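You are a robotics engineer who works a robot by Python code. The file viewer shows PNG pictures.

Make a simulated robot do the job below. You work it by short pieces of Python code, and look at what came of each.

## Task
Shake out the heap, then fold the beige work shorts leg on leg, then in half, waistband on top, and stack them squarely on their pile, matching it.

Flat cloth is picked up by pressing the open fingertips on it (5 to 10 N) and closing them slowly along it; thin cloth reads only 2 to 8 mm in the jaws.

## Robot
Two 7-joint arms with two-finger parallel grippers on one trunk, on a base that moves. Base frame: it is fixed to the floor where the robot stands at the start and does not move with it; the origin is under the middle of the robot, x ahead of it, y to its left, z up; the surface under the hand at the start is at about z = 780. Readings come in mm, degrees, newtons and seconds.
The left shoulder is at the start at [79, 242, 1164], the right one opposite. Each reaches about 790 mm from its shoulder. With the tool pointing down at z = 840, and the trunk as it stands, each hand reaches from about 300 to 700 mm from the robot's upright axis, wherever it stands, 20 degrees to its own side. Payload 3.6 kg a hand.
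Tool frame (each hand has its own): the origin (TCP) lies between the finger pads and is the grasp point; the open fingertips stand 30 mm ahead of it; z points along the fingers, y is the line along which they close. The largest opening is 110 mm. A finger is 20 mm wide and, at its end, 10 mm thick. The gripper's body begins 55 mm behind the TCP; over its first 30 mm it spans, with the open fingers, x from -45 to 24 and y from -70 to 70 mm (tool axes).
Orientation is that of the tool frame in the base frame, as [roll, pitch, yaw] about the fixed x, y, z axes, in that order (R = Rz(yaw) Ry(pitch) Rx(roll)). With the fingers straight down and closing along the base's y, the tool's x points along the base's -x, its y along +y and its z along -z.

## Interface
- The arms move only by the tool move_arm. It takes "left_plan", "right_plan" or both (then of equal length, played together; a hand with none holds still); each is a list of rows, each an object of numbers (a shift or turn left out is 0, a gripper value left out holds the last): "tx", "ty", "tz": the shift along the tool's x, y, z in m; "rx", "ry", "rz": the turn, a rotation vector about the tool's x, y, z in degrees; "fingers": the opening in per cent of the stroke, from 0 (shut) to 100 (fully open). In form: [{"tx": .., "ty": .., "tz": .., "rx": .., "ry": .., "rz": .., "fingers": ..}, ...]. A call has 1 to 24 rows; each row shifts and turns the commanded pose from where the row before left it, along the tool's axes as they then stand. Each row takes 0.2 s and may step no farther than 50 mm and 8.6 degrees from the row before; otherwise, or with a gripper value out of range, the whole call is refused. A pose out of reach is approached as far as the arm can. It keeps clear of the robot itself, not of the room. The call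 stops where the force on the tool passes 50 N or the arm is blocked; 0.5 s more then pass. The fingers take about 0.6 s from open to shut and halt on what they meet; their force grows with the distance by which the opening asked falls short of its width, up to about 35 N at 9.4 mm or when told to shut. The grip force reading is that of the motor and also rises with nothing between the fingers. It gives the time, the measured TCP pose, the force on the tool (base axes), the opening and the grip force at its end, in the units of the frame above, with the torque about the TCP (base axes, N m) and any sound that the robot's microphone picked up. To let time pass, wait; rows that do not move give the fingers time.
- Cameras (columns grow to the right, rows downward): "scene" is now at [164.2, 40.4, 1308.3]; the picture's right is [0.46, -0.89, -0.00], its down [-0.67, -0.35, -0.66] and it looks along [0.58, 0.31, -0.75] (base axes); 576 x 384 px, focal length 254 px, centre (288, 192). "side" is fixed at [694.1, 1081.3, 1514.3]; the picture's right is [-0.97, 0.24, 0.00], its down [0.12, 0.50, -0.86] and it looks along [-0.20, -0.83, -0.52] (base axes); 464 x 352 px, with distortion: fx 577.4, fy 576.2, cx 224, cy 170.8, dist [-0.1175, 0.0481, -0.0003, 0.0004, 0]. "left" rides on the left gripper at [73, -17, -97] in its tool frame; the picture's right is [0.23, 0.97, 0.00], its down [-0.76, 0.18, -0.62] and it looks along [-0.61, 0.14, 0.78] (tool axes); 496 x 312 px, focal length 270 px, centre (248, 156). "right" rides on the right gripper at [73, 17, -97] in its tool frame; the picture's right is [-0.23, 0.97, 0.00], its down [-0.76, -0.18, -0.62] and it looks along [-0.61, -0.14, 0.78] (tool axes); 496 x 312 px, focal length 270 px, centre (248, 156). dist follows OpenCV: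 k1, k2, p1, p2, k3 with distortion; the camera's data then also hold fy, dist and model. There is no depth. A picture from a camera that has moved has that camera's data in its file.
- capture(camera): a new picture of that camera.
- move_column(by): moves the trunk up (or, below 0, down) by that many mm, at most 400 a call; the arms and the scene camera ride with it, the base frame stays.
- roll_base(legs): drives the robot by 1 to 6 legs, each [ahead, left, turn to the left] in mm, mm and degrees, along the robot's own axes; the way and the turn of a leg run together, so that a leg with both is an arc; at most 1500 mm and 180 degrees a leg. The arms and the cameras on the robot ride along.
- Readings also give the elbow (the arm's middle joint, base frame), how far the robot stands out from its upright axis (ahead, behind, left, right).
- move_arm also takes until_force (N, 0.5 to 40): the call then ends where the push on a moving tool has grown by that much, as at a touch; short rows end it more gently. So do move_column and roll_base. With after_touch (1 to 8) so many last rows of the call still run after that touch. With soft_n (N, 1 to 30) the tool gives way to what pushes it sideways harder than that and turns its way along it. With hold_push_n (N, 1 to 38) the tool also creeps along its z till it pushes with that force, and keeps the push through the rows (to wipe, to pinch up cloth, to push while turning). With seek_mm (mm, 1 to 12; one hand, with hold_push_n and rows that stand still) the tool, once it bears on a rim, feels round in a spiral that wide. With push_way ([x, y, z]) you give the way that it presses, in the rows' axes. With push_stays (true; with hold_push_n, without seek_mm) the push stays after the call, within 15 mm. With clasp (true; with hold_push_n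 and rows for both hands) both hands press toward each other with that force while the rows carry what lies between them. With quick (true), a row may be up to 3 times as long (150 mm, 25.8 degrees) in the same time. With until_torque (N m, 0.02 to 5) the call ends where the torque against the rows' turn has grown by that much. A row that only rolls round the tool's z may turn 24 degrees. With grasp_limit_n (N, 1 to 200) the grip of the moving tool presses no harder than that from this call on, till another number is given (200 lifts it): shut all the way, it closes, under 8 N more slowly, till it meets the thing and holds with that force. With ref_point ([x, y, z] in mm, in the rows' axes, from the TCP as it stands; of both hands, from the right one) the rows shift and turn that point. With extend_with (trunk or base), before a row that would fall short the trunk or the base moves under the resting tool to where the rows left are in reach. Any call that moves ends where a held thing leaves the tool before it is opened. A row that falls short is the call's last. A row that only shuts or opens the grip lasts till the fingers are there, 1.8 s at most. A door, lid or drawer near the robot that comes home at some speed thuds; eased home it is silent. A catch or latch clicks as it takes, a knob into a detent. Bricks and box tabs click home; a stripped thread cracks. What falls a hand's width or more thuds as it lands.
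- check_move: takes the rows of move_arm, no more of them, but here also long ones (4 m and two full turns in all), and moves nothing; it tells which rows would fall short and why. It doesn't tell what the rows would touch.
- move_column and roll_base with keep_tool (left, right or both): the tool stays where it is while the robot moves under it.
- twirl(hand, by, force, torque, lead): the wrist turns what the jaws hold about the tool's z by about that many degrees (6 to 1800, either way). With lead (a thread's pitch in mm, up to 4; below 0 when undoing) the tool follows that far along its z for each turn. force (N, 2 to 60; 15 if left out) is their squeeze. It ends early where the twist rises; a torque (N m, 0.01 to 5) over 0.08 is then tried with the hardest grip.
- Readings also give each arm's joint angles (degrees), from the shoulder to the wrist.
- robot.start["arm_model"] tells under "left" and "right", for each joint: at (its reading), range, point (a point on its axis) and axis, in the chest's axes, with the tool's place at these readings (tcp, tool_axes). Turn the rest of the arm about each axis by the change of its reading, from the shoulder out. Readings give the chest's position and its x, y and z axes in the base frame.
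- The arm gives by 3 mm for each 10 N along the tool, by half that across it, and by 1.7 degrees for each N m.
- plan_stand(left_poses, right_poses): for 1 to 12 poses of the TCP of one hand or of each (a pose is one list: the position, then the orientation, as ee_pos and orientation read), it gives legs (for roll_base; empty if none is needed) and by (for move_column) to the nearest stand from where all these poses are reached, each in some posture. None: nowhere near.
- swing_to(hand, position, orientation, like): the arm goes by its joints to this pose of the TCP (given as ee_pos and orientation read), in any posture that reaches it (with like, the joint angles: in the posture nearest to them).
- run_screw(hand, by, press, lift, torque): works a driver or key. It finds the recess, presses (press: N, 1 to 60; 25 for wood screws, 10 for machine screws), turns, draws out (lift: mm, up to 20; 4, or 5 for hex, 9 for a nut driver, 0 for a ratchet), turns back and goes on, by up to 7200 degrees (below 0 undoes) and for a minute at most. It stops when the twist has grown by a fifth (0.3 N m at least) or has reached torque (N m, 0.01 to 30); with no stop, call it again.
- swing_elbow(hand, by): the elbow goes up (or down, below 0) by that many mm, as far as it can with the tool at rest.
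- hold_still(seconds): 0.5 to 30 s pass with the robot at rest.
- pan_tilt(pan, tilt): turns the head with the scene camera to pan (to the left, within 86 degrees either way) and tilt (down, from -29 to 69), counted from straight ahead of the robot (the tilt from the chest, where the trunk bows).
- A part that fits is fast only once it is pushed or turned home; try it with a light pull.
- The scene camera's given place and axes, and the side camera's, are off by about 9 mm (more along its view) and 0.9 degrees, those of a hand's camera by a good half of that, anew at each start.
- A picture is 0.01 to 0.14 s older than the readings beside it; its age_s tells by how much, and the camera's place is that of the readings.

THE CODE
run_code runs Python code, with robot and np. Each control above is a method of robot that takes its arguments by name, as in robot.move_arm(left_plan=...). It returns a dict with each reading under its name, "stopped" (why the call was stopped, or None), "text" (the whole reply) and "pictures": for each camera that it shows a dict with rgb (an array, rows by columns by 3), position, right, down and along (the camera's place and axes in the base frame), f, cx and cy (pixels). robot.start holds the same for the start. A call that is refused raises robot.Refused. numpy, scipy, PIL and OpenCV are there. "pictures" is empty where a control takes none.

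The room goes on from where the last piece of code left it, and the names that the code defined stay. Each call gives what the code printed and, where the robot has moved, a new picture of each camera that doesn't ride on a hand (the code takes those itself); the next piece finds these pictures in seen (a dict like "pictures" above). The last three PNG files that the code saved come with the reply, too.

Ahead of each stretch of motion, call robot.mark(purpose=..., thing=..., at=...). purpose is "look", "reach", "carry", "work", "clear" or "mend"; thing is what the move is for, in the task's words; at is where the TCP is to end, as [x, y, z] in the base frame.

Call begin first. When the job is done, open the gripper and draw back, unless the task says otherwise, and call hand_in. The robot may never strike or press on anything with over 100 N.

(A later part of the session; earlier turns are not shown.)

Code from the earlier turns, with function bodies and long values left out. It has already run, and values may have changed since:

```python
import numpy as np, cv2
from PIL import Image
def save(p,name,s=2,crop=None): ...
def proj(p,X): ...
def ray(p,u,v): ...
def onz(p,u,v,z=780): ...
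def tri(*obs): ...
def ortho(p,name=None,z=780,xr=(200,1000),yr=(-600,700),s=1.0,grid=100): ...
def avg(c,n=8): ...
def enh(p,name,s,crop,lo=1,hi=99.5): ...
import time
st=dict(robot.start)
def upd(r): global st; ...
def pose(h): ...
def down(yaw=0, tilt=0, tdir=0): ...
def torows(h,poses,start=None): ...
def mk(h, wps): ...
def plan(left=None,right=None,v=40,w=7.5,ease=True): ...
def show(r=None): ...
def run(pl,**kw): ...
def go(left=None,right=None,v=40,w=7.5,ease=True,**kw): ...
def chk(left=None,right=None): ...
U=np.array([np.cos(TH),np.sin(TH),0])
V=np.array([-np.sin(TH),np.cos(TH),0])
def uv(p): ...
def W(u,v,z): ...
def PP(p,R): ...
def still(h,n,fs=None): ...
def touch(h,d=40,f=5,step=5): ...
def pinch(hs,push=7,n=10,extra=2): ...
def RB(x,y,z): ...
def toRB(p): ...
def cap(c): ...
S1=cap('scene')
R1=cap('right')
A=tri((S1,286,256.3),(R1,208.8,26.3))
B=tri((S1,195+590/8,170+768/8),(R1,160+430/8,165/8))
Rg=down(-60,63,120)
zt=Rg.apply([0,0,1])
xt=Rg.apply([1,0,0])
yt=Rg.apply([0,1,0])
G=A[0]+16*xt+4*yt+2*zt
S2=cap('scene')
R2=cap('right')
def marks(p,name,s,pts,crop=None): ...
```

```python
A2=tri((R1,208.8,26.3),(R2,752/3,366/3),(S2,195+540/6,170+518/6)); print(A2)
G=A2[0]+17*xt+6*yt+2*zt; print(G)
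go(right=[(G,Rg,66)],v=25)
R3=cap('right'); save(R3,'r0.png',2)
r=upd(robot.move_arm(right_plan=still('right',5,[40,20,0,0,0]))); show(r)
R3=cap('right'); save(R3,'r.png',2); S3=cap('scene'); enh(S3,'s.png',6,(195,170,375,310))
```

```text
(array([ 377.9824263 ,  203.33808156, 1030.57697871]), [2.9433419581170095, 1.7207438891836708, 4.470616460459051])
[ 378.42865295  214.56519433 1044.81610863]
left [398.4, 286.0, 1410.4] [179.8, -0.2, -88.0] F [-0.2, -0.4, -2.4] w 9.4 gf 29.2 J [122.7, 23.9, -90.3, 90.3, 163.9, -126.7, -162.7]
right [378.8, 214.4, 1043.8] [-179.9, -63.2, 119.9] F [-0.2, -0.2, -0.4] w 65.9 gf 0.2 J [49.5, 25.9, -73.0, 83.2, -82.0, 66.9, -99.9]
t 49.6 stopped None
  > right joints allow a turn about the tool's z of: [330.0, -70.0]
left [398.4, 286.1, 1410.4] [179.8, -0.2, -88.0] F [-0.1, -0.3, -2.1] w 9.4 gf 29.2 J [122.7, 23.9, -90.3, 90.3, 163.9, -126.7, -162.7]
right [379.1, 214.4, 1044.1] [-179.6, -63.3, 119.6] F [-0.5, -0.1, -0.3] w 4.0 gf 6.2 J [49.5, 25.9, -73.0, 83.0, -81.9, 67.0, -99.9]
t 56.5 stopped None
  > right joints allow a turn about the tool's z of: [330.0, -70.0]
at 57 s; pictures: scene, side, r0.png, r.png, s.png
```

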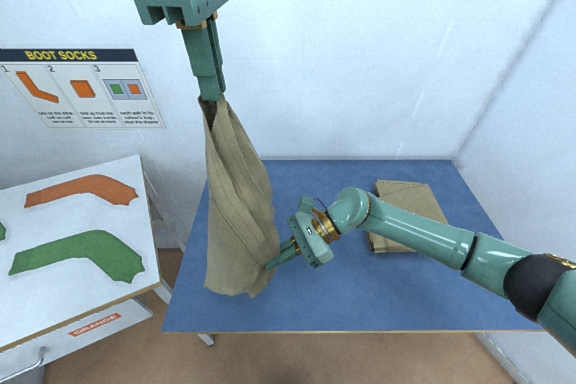

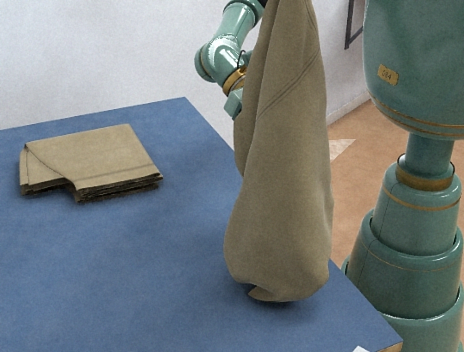

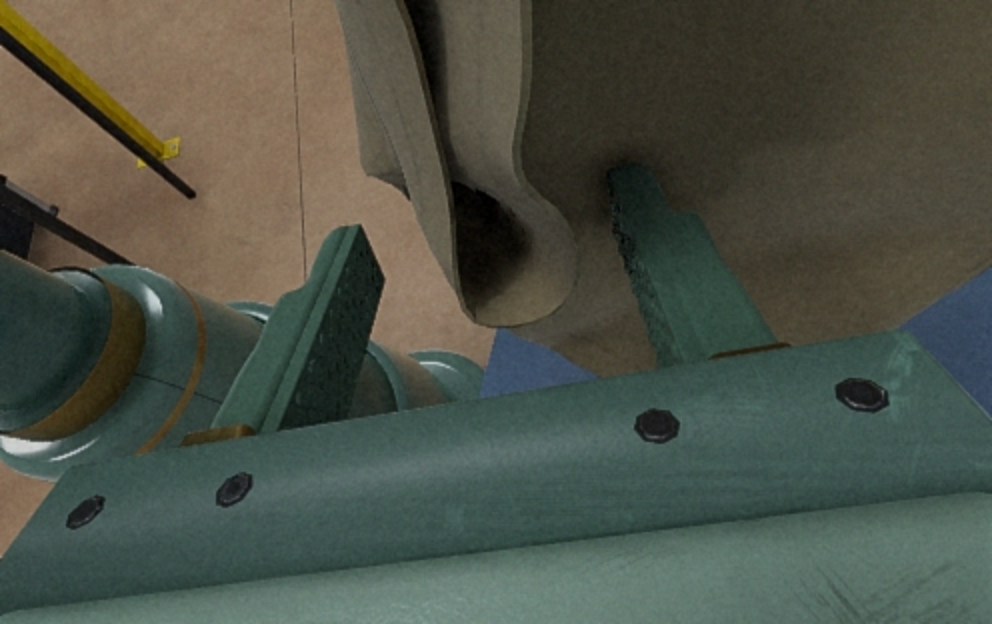

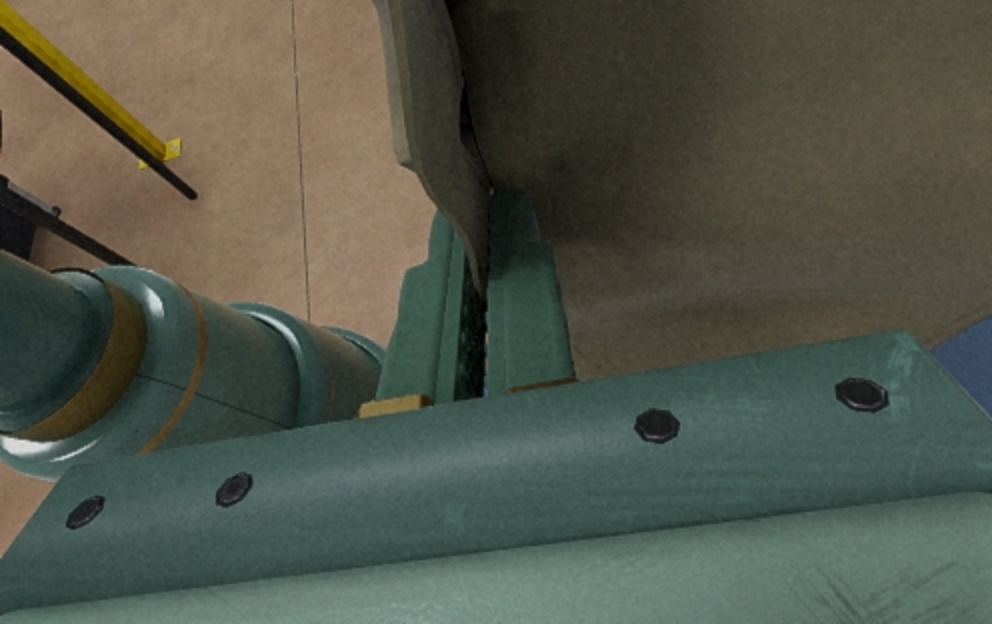

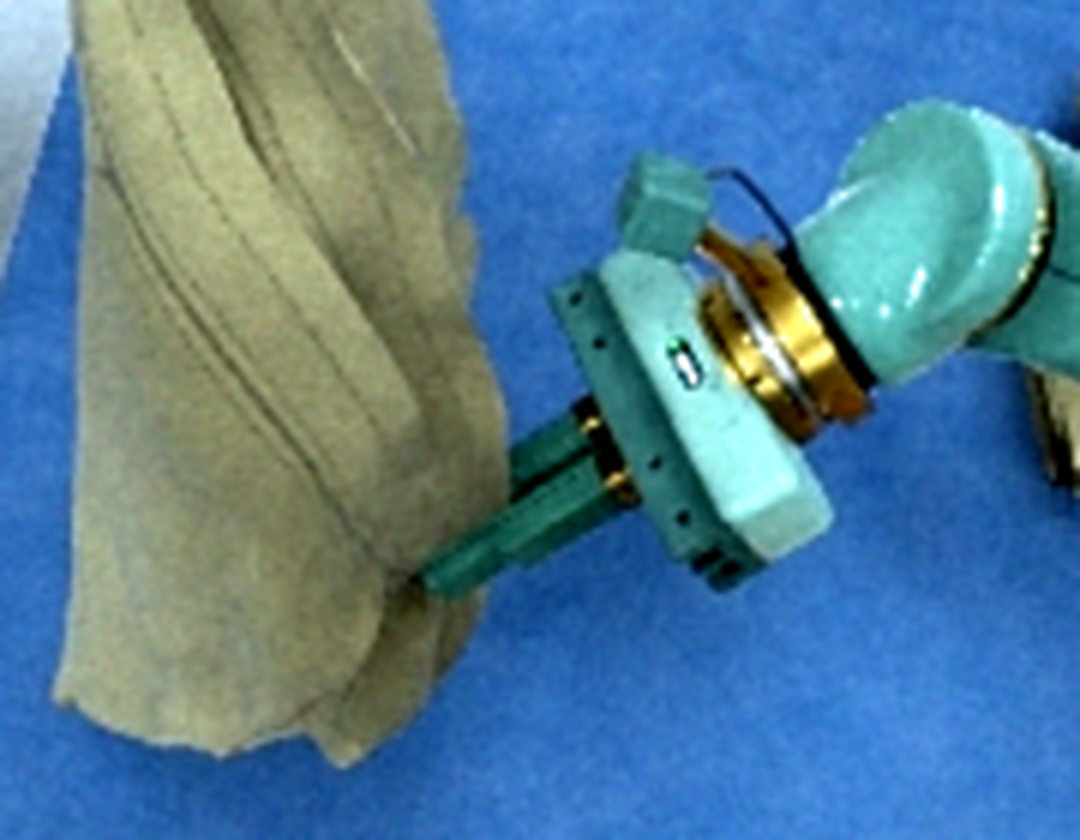

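```python
lw=[];rw=[]
pl0=toRB(st['left_ee_pos']); pr0=toRB(st['right_ee_pos']); print(pl0,pr0)
for s in(0.25,0.5,0.75,1.0):
    pL=pl0+(np.array([470,215,1400])-pl0)*s
    th=np.radians(12+78*s); rad=366-26*s
    pR=pL+np.array([(pr0[0]-pl0[0])*(1-s),-rad*np.sin(th),-rad*np.cos(th)])
    lw.append((RB(*pL),down(-268+187*s)))
    td=120-21*s
    rw.append((RB(*pR),down(td-180,63*(1-s),td))); print(pL,pR.round())
c=chk(left=lw,right=rw)
if 'every row' in c['text']:
    robot.mark(purpose='work',thing='shake out the beige work shorts',at=list(rw[-1][0]))
    go(lw,rw,v=40,w=8.25)
    S1=cap('scene');D1=cap('side'); save(S1,'s.png',2); save(D1,'d.png',2)
```

```text
[ 409.5   90.8 1410.4] [ 379.3   23.  1044.1]
[ 424.625  121.85  1407.8  ] [ 402.  -66. 1101.]
[ 439.75  152.9  1405.2 ] [ 425. -121. 1183.]
[ 454.875  183.95  1402.6  ] [ 447. -143. 1287.]
[ 470.  215. 1400.] [ 470. -125. 1400.]
every row is in reach
left [439.0, 418.1, 1400.8] [180.0, -0.3, 99.0] F [-0.2, -1.5, -0.9] w 9.7 gf 30.6 J [138.6, 30.8, -123.5, 82.9, 164.6, -110.7, -13.8]
right [490.2, 82.9, 1400.9] [179.8, 0.3, 99.3] F [0.0, 1.0, -1.4] w 4.0 gf 6.5 J [121.0, 24.4, -94.6, 79.4, -111.2, 128.2, -79.5]
t 61.8 stopped None
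  > left joints allow a turn about the tool's z of: [190.0, -180.0]
  > right joints allow a turn about the tool's z of: [270.0, -90.0]
at 62 s; pictures: scene, side, s.png, d.png
```

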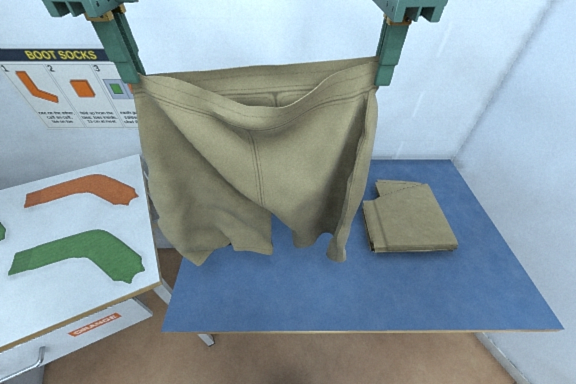

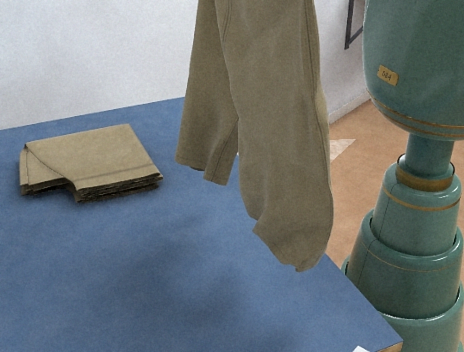

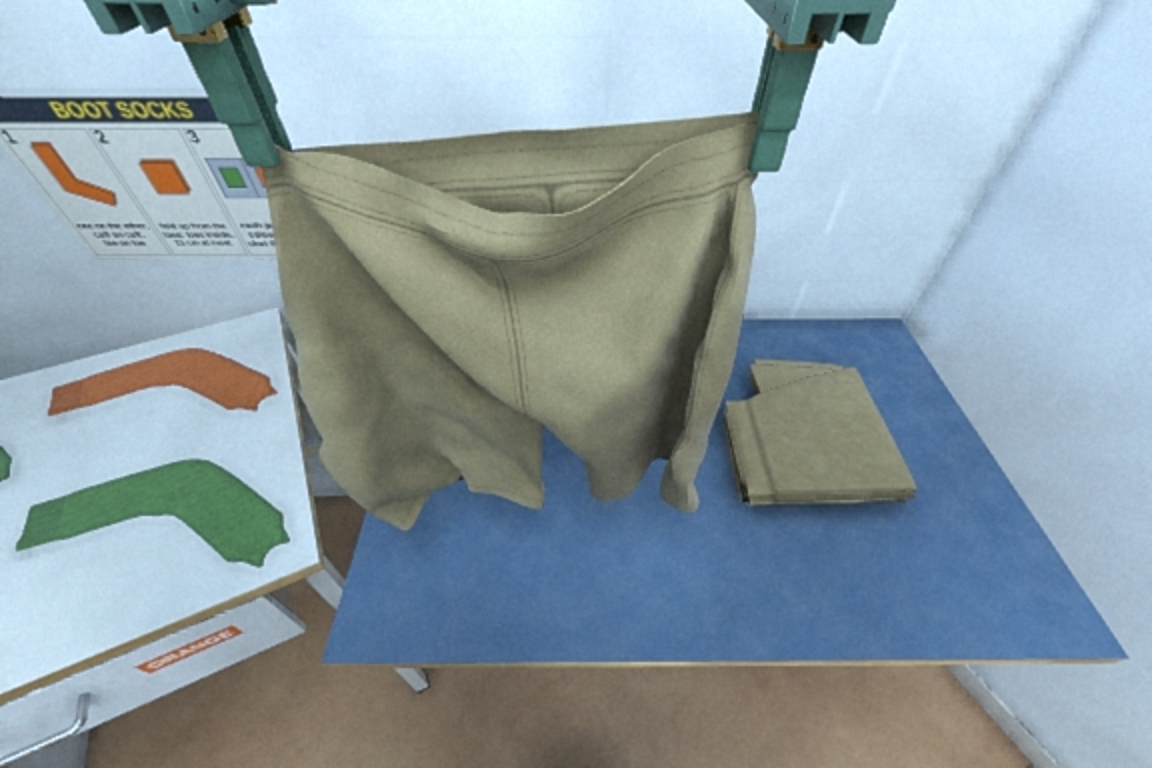

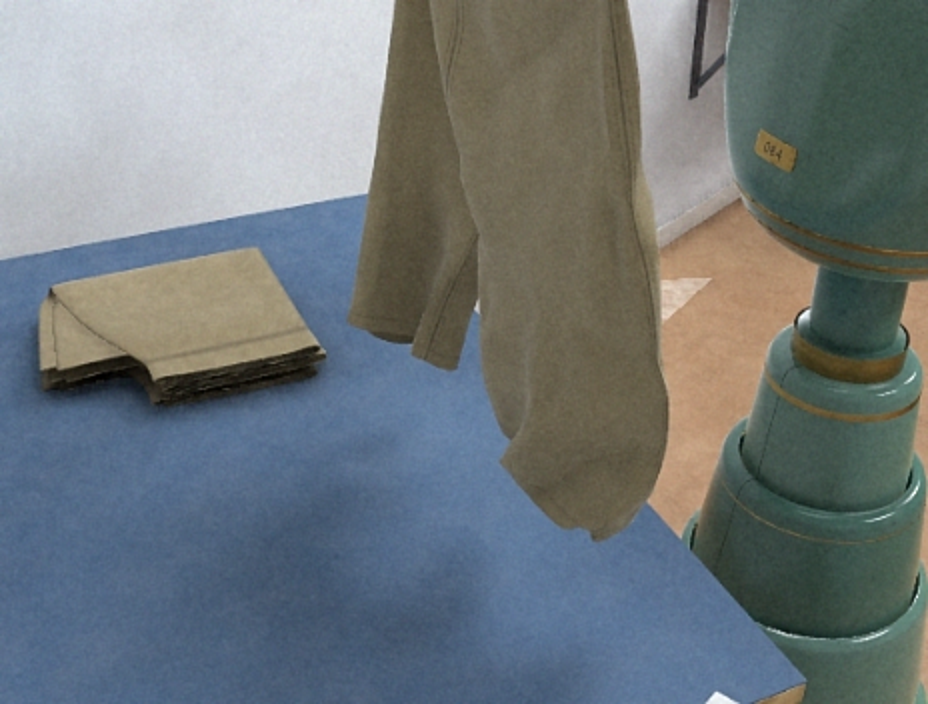

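```python
S1=cap('scene');L1=cap('left');R1=cap('right')
enh(S1,'s.png',4,(105,40,405,280)); enh(L1,'l.png',4,(100,0,400,230)); save(R1,'r.png',2)
```

```text
at 65 s; pictures: s.png, l.png, r.png
```

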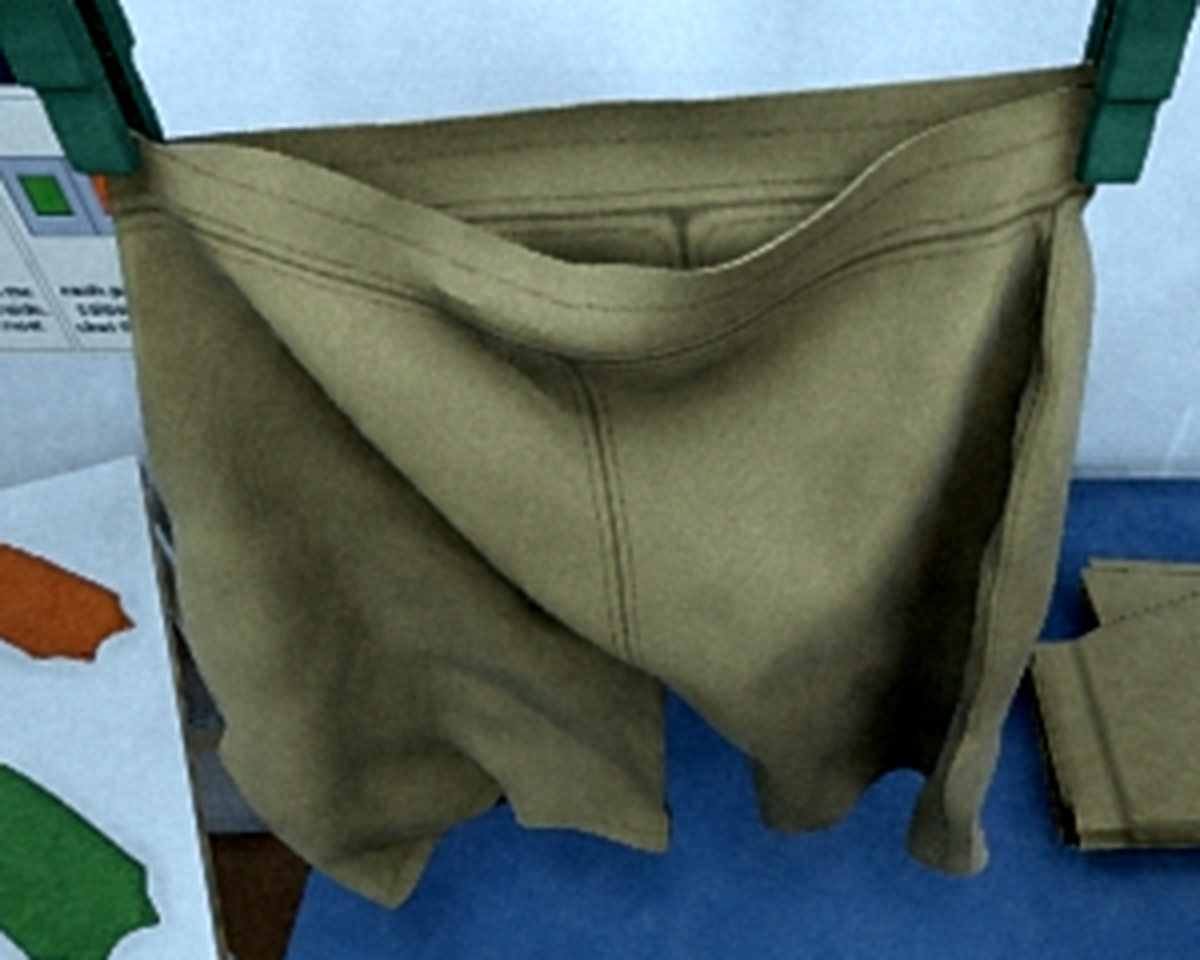

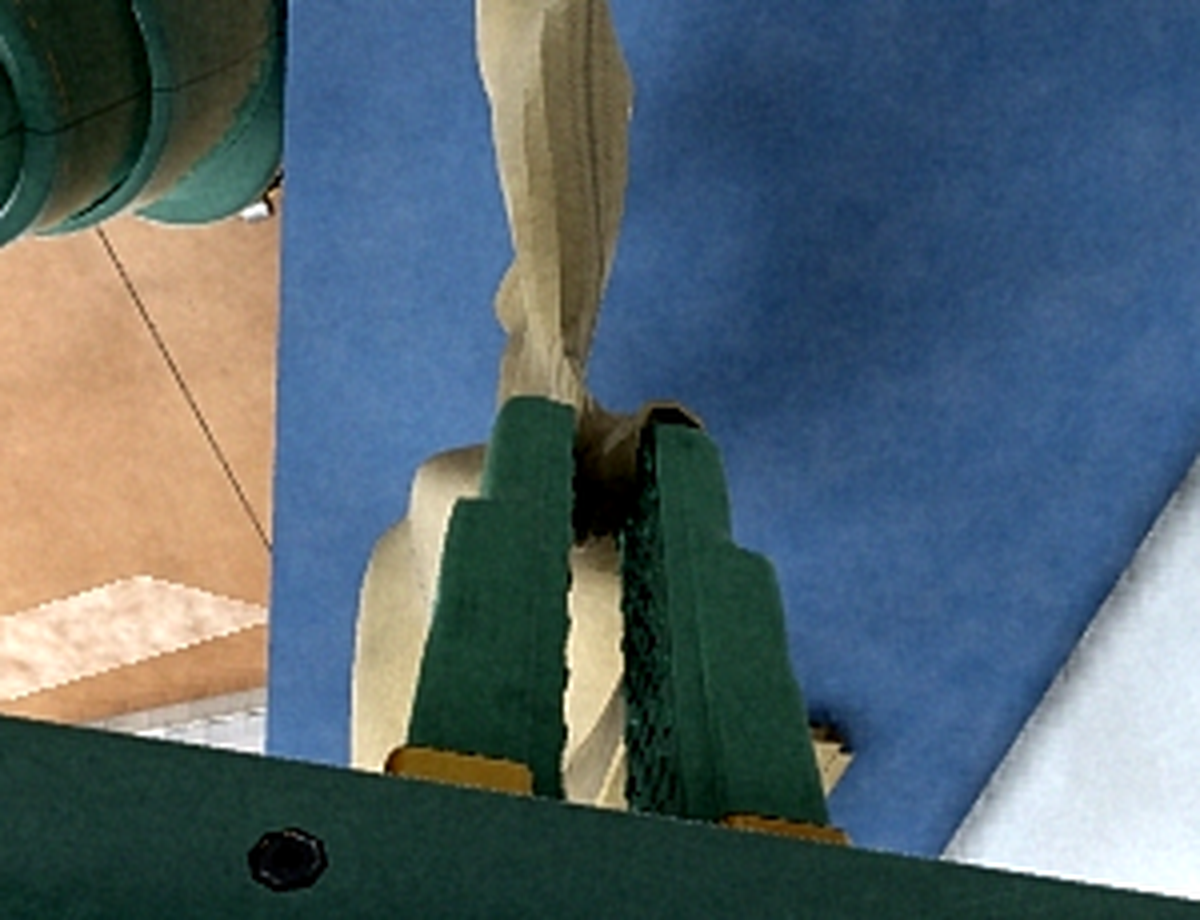

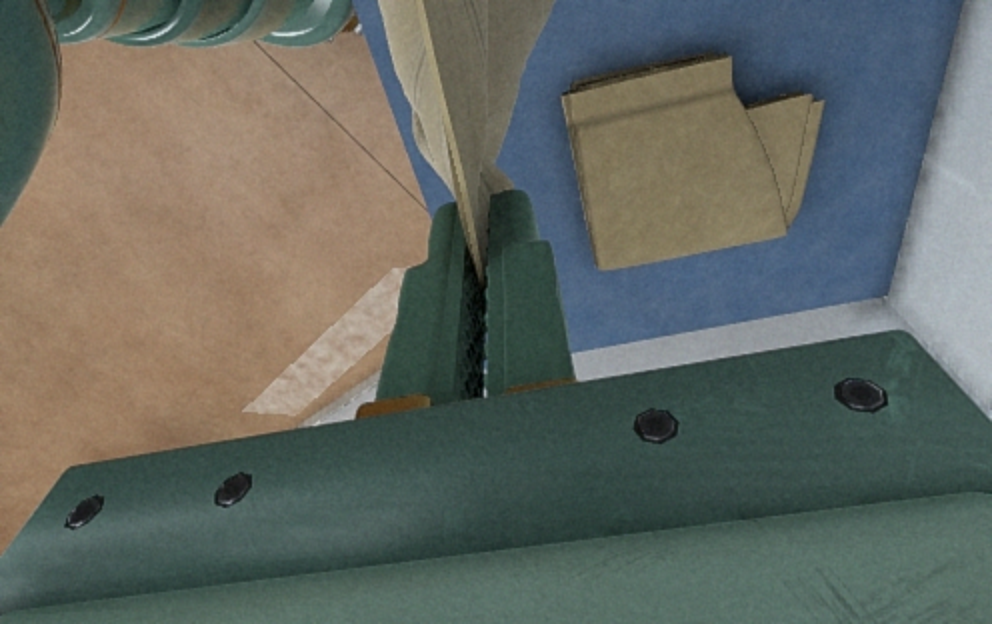

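```python
def chain(traj,Lc=0.51,n=24,drag=0.9,mu=0.6,T=None,lag=0.12,zt=0.782):
    # traj: rows of (u,z) mm, 0.2 s apart, of the gripped edge
    tr=np.array(traj,float)/1000; ts=np.arange(len(tr))*0.2; dt=0.002; T=T or ts[-1]+0.8
    l=Lc/n; X=np.stack([np.full(n+1,tr[0,0]),tr[0,1]-l*np.arange(n+1)],1); Vv=np.zeros_like(X); h=tr[0].copy(); h1=h.copy(); out=[]
    for k in range(int(T/dt)):
        t=k*dt; a=np.array([np.interp(t,ts,tr[:,0]),np.interp(t,ts,tr[:,1])])
        h1+=(a-h1)*dt/(lag/2); h+=(h1-h)*dt/(lag/2)
        tg=np.gradient(X,axis=0); tg/=np.linalg.norm(tg,axis=1)[:,None]+1e-9; nr=np.stack([-tg[:,1],tg[:,0]],1)
        vn=(Vv*nr).sum(1); Vv-=dt*drag*(np.abs(vn)*vn)[:,None]*nr+dt*0.2*Vv; Vv[:,1]-=9.81*dt
        Xn=X+Vv*dt; pen=np.maximum(zt-Xn[:,1],0)*(Xn[:,0]>0.322)
        dx=Xn[:,0]-X[:,0]; Xn[:,0]-=np.sign(dx)*np.minimum(np.abs(dx),mu*pen); Xn[:,1]+=pen
        for it in range(14):
            Xn[0]=h
            for o in(0,1):
                i=np.arange(o,n,2); d=Xn[i+1]-Xn[i]; dl=np.linalg.norm(d,axis=1)+1e-9; c=((dl-l)/dl)[:,None]*d*0.5
                Xn[i]+=c; Xn[i+1]-=c
            Xn[:,1]=np.where(Xn[:,0]>0.322,np.maximum(Xn[:,1],zt),Xn[:,1])
        Xn[0]=h; Vv=(Xn-X)/dt; X=Xn
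        if k%50==0: out.append(X*1000)
    return out
def drawch(outs,name):
    ims=[]
    for out in outs:
        im=np.full((400,520,3),255,np.uint8); f=lambda p:(int((p[0]-100)/2),int((1500-p[1])/2))
        cv2.line(im,f((322,780)),f((1005,780)),(0,0,255),1); cv2.line(im,f((1010,780)),f((1010,1500)),(0,0,0),1)
        for j,X in enumerate(out):
            c=int(255*j/len(out)); cv2.polylines(im,[np.array([f(p) for p in X])],False,(c,150,255-c),1,cv2.LINE_AA)
        cv2.putText(im,'tip %d max %d'%(out[-1][-1,0],max(X[:,0].max() for X in out)),(5,15),0,0.5,(0,0,0)); ims.append(im)
    rows=[np.hstack(ims[i:i+3]) for i in range(0,len(ims),3)]
    Image.fromarray(np.vstack(rows)).save(name)
T1=[(400,1370),(520,1370),(660,1370),(700,1300),(640,1170),(560,1050),(490,950),(440,880)]
T2=[(500,1370),(420,1370),(380,1370),(510,1370),(650,1360),(700,1250),(650,1110),(570,990),(500,910),(440,860)]
T3=[(500,1370),(420,1370),(380,1370),(510,1370),(650,1360),(660,1220),(600,1090),(530,970),(470,890),(430,850)]
t0=time.time()
drawch([chain(T,drag=d) for d in(0.5,1.8) for T in(T1,T2,T3)],'c.png'); print(time.time()-t0)
```

```text
3.904726028442383
at 65 s; pictures: c.png
```

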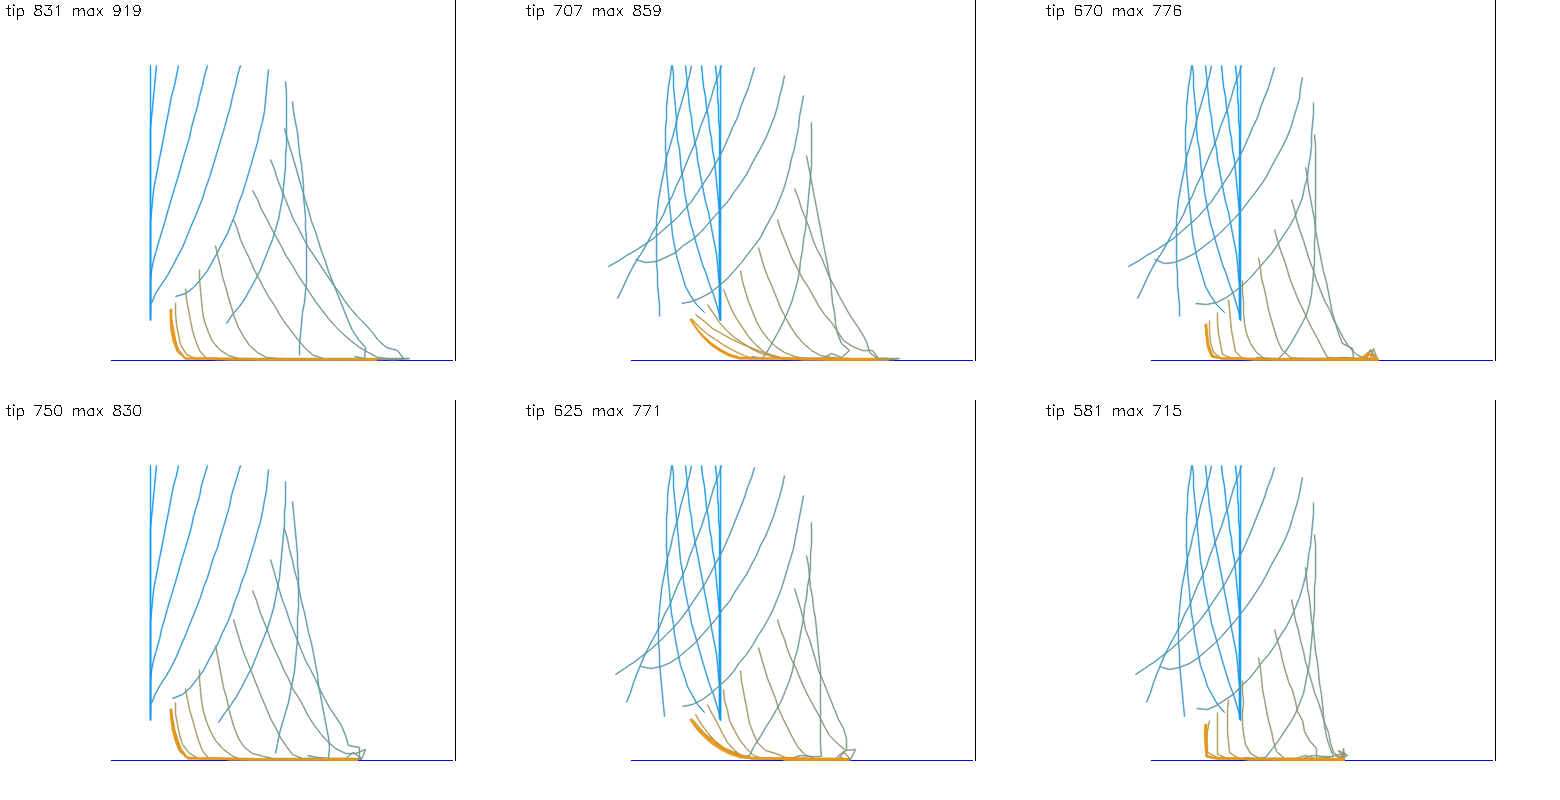

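```python
T1=[(400,1370),(520,1370),(660,1370),(700,1370),(660,1290),(600,1160),(530,1030),(470,930),(430,870)]
T2=[(500,1370),(420,1370),(390,1370),(520,1370),(660,1370),(690,1370),(630,1300),(580,1160),(520,1030),(470,930),(430,870)]
T3=[(500,1370),(420,1370),(390,1370),(520,1370),(660,1370),(690,1360),(660,1230),(600,1100),(530,980),(470,900),(430,870)]
drawch([chain(T,drag=d) for d in(0.5,1.8) for T in(T1,T2,T3)],'c.png')
print(uv(st['left_ee_pos']),uv(st['right_ee_pos']),st['chest position'])
def both(u,z,tilt,vc=172,hw=170):
    Rr=down(-80.7,tilt,9.3); c=W(u,vc,z)-22*Rr.apply([0,0,1])
    return (c+hw*V,Rr),(c-hw*V,Rr)
for u,z,t in[(390,1370,0),(390,1370,20),(700,1370,40),(700,1370,55),(750,1370,60),(660,1230,45),(600,1100,40),(530,980,35),(470,900,30),(430,870,30),(350,800,30),(350,800,15),(350,800,0)]:
    a,b=both(u,z,t); print(u,z,t,end=' '); chk(left=[a],right=[b])
```

```text
[ 500.8  341.7 1400.8] [ 497.2    2.6 1400.9] [20.3, 136.5, 1376.4]
390 1370 0 every row is in reach
390 1370 20 every row is in reach
700 1370 40 every row is in reach
700 1370 55 every row is in reach
750 1370 60 every row is in reach
660 1230 45 every row is in reach
600 1100 40 every row is in reach
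530 980 35 every row is in reach
470 900 30 right hand would fall short: row 1 (row 1: joint 3, 5 at its end (1 is at the shoulder); short by 10.0 mm and 1.0 degrees; another posture of the arm reaches the last pose; with extend_with the robot looks for a place from which the rows are in reach)
430 870 30 right hand would fall short: row 1 (row 1: joint 3, 5 at its end (1 is at the shoulder); short by 55.0 mm and 4.0 degrees; another posture of the arm reaches the last pose; with extend_with the robot looks for a place from which the rows are in reach)
350 800 30 right hand would fall short: row 1 (row 1: joint 3, 5 at its end (1 is at the shoulder); short by 146.0 mm and 8.0 degrees; another posture of the arm reaches the last pose; with extend_with the robot looks for a place from which the rows are in reach)
350 800 15 every row is in reach
350 800 0 every row is in reach
at 69 s; pictures: scene, side, c.png
```

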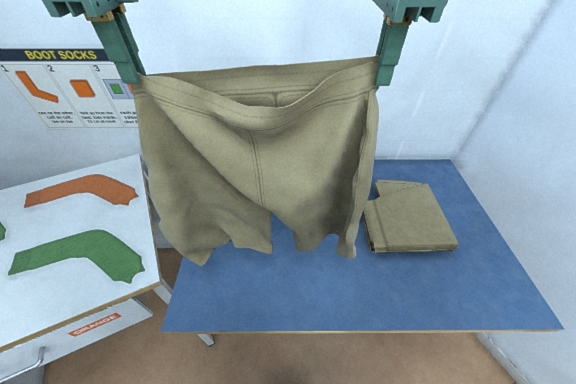

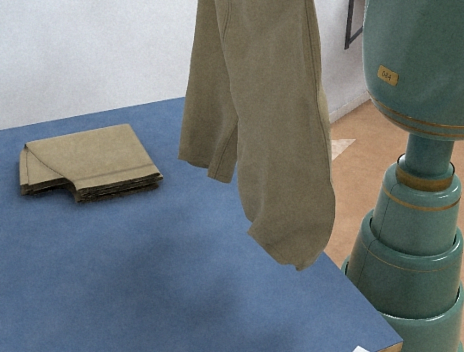

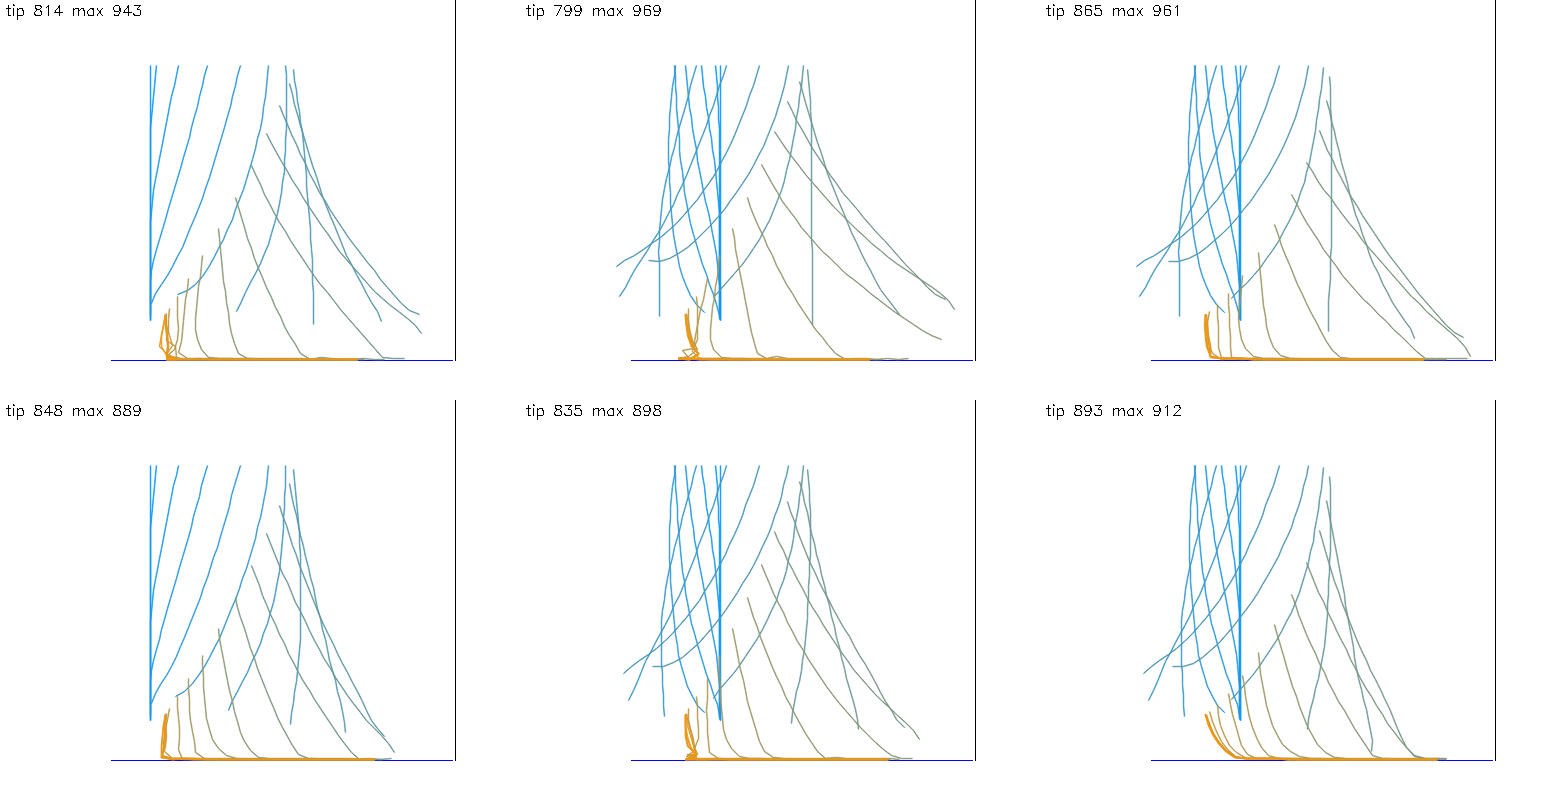

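```python
def quickplan(seq,vc=172,hw=170):
    LP=[];RP=[]
    for u,z,t in seq:
        a,b=both(u,z,t,vc,hw); LP.append((a[0],a[1],None)); RP.append((b[0],b[1],None))
    pl=dict(left_plan=torows('left',LP),right_plan=torows('right',RP))
    print([round(1000*np.linalg.norm([r['tx'],r['ty'],r['tz']])) for r in pl['left_plan']])
    return pl
hi=(600,1430,22); lo=(495,1345,8)
pl=quickplan([hi,hi,lo,lo,hi,hi,lo,lo,hi,hi,(540,1385,15),(510,1375,12)])
c=robot.check_move(**pl); print(c['text'])
if 'every row' in c['text']:
    robot.mark(purpose='work',thing='shake out the beige work shorts',at=list(both(510,1375,12)[0][0]))
    t0=robot.capture(camera='side').get('time'); print(t0)
    r=run(pl,quick=True); show(r)
    S1=cap('scene');D1=cap('side'); save(S1,'s.png',2); save(D1,'d.png',2)
```

```text
[104, 0, 130, 0, 130, 0, 130, 0, 130, 0, 72, 30]
every row is in reach
None
left [443.8, 419.5, 1396.6] [167.7, 0.0, 99.3] F [-0.5, -1.0, -0.8] w 9.9 gf 31.0 J [136.4, 38.0, -115.4, 93.9, 146.4, -102.1, -8.9]
right [497.8, 83.1, 1397.6] [167.8, 0.0, 99.2] F [0.0, 0.7, -1.3] w 4.0 gf 6.1 J [119.6, 28.6, -91.1, 89.6, -116.5, 118.9, -68.8]
t 75.2 stopped None
  > left joints allow a turn about the tool's z of: [210.0, -200.0]
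  > right joints allow a turn about the tool's z of: [260.0, -100.0]
at 76 s; pictures: scene, side, s.png, d.png
```

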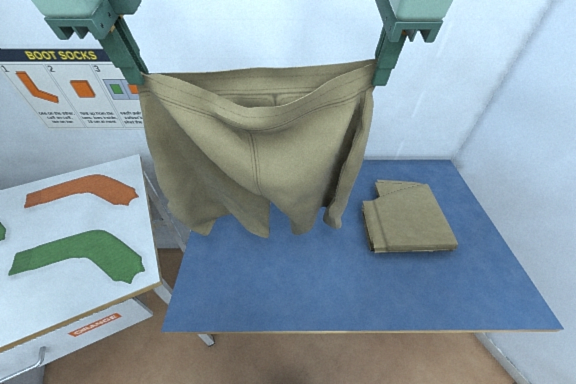

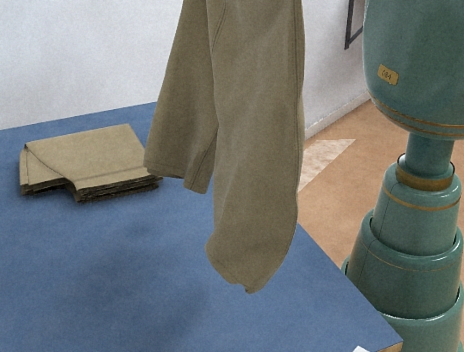

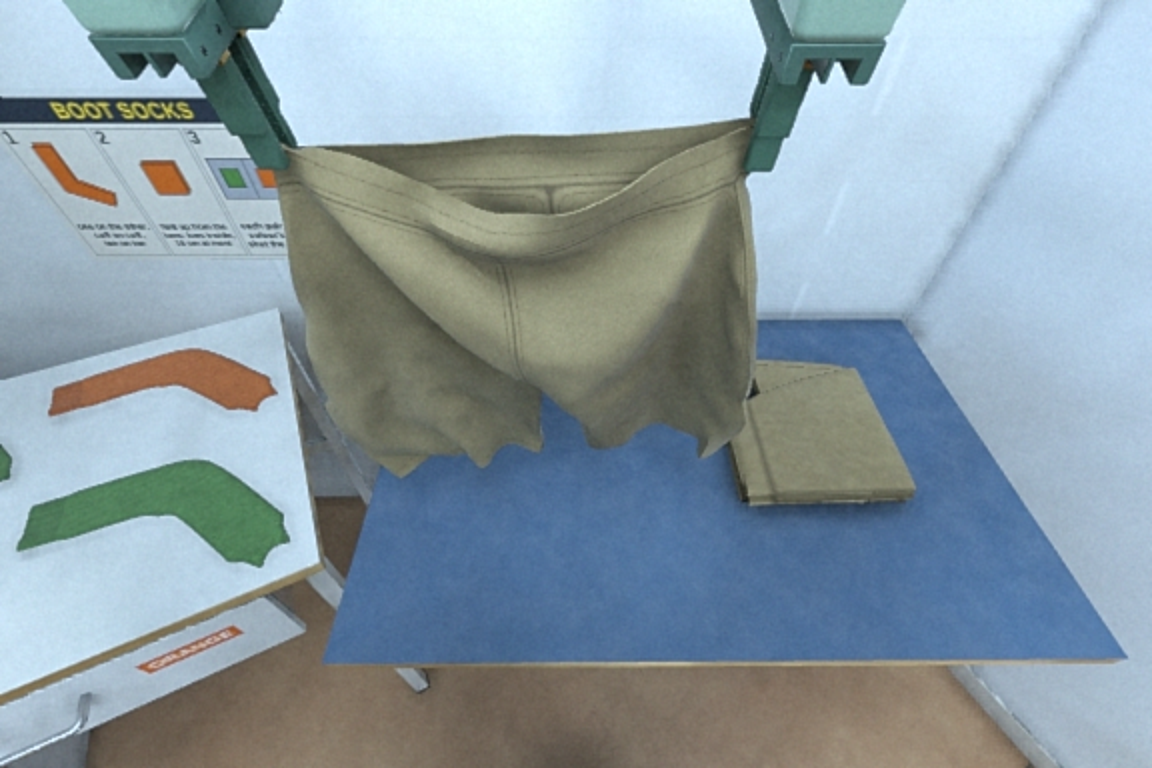

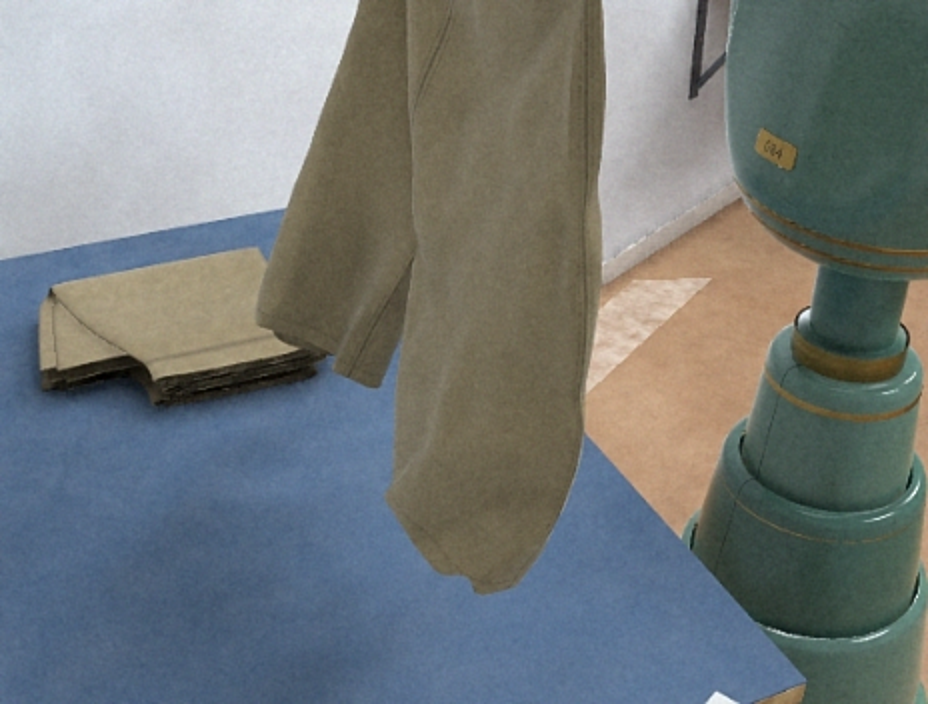

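```python
seq=[(430,1372,8),(395,1372,8),(525,1372,22),(662,1372,38),(692,1360,42),(660,1230,40),(600,1100,33),(535,985,25),(480,910,18),(445,875,14)]
pl=quickplan(seq)
c=robot.check_move(**pl); print(c['text'])
if 'every row' in c['text']:
    robot.mark(purpose='work',thing='lay the beige work shorts flat',at=list(both(445,875,14)[0][0]))
    h=upd(robot.hold_still(seconds=2.0)); print(h['time'])
    r=run(pl,quick=True); show(r)
    S1=cap('scene');D1=cap('side'); save(S1,'s.png',2); save(D1,'d.png',2)
```

```text
[79, 35, 125, 132, 32, 133, 141, 129, 91, 48]
every row is in reach
80.1
left [377.5, 407.4, 896.0] [166.1, 0.0, 99.6] F [-0.5, -0.4, -0.2] w 9.9 gf 30.6 J [73.6, 36.3, -123.9, 96.5, 60.7, -55.1, 11.9]
right [430.6, 74.2, 896.8] [165.9, 0.1, 99.1] F [0.4, 0.8, -0.2] w 4.0 gf 6.1 J [61.4, 28.0, -105.9, 92.7, -157.2, 72.1, -26.6]
t 82.7 stopped None
  > left joints allow a turn about the tool's z of: [200.0, -180.0]
  > right joints allow a turn about the tool's z of: [210.0, -180.0]
at 83 s; pictures: scene, side, s.png, d.png
```

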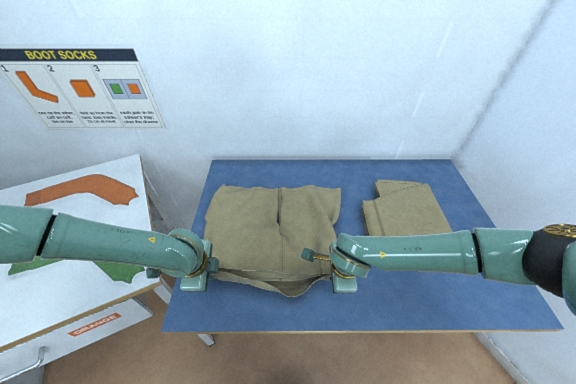

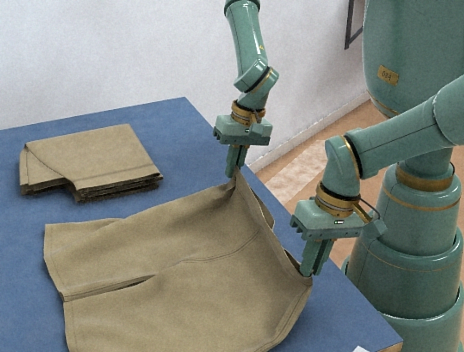

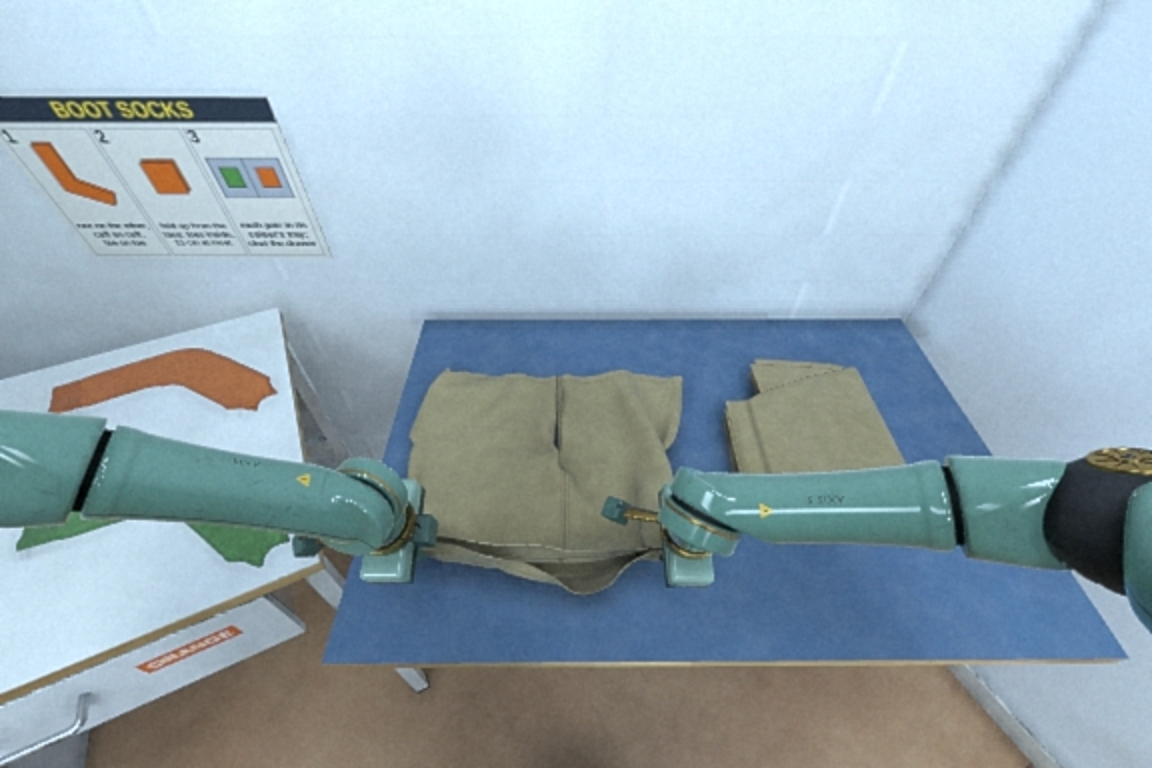

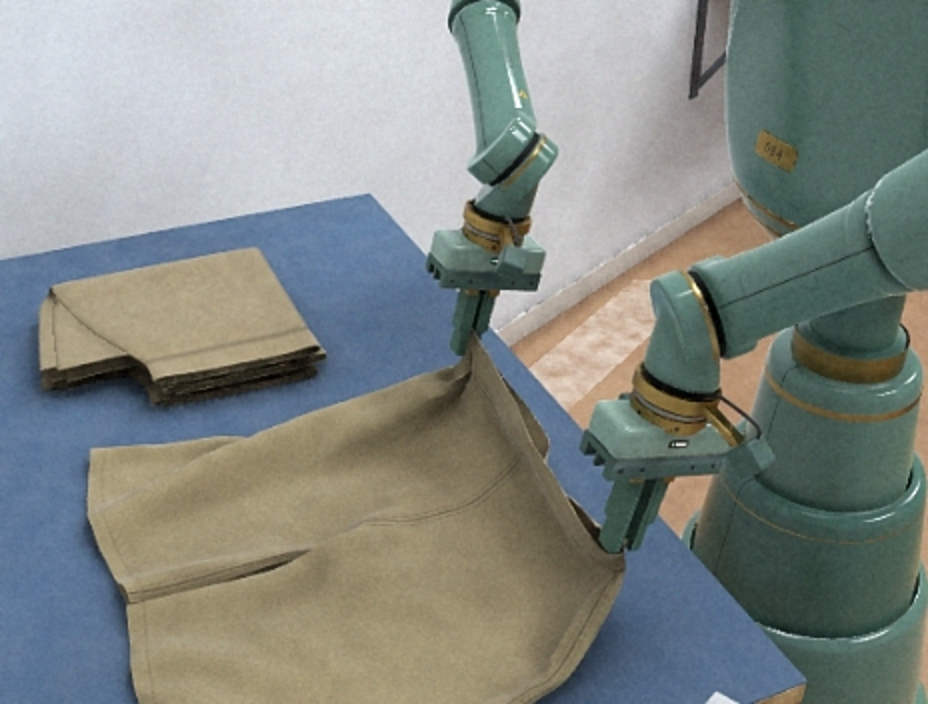

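```python
def tp(p):
    # picture with its camera expressed in the table frame (u,v,z)
    M=np.stack([U,V,[0,0,1]]); q=dict(p)
    for k in('position','right','down','along'): q[k]=M@p[k]
    return q
S1=avg('scene',4);D1=avg('side',4)
ortho(tp(S1),'a.png',z=783,xr=(300,1020),yr=(-450,520),s=1.4); ortho(tp(D1),'b.png',z=783,xr=(300,1020),yr=(-450,520),s=1.4)
save(cap('right'),'r.png',2)
```

```text
at 84 s; pictures: a.png, b.png, r.png
```

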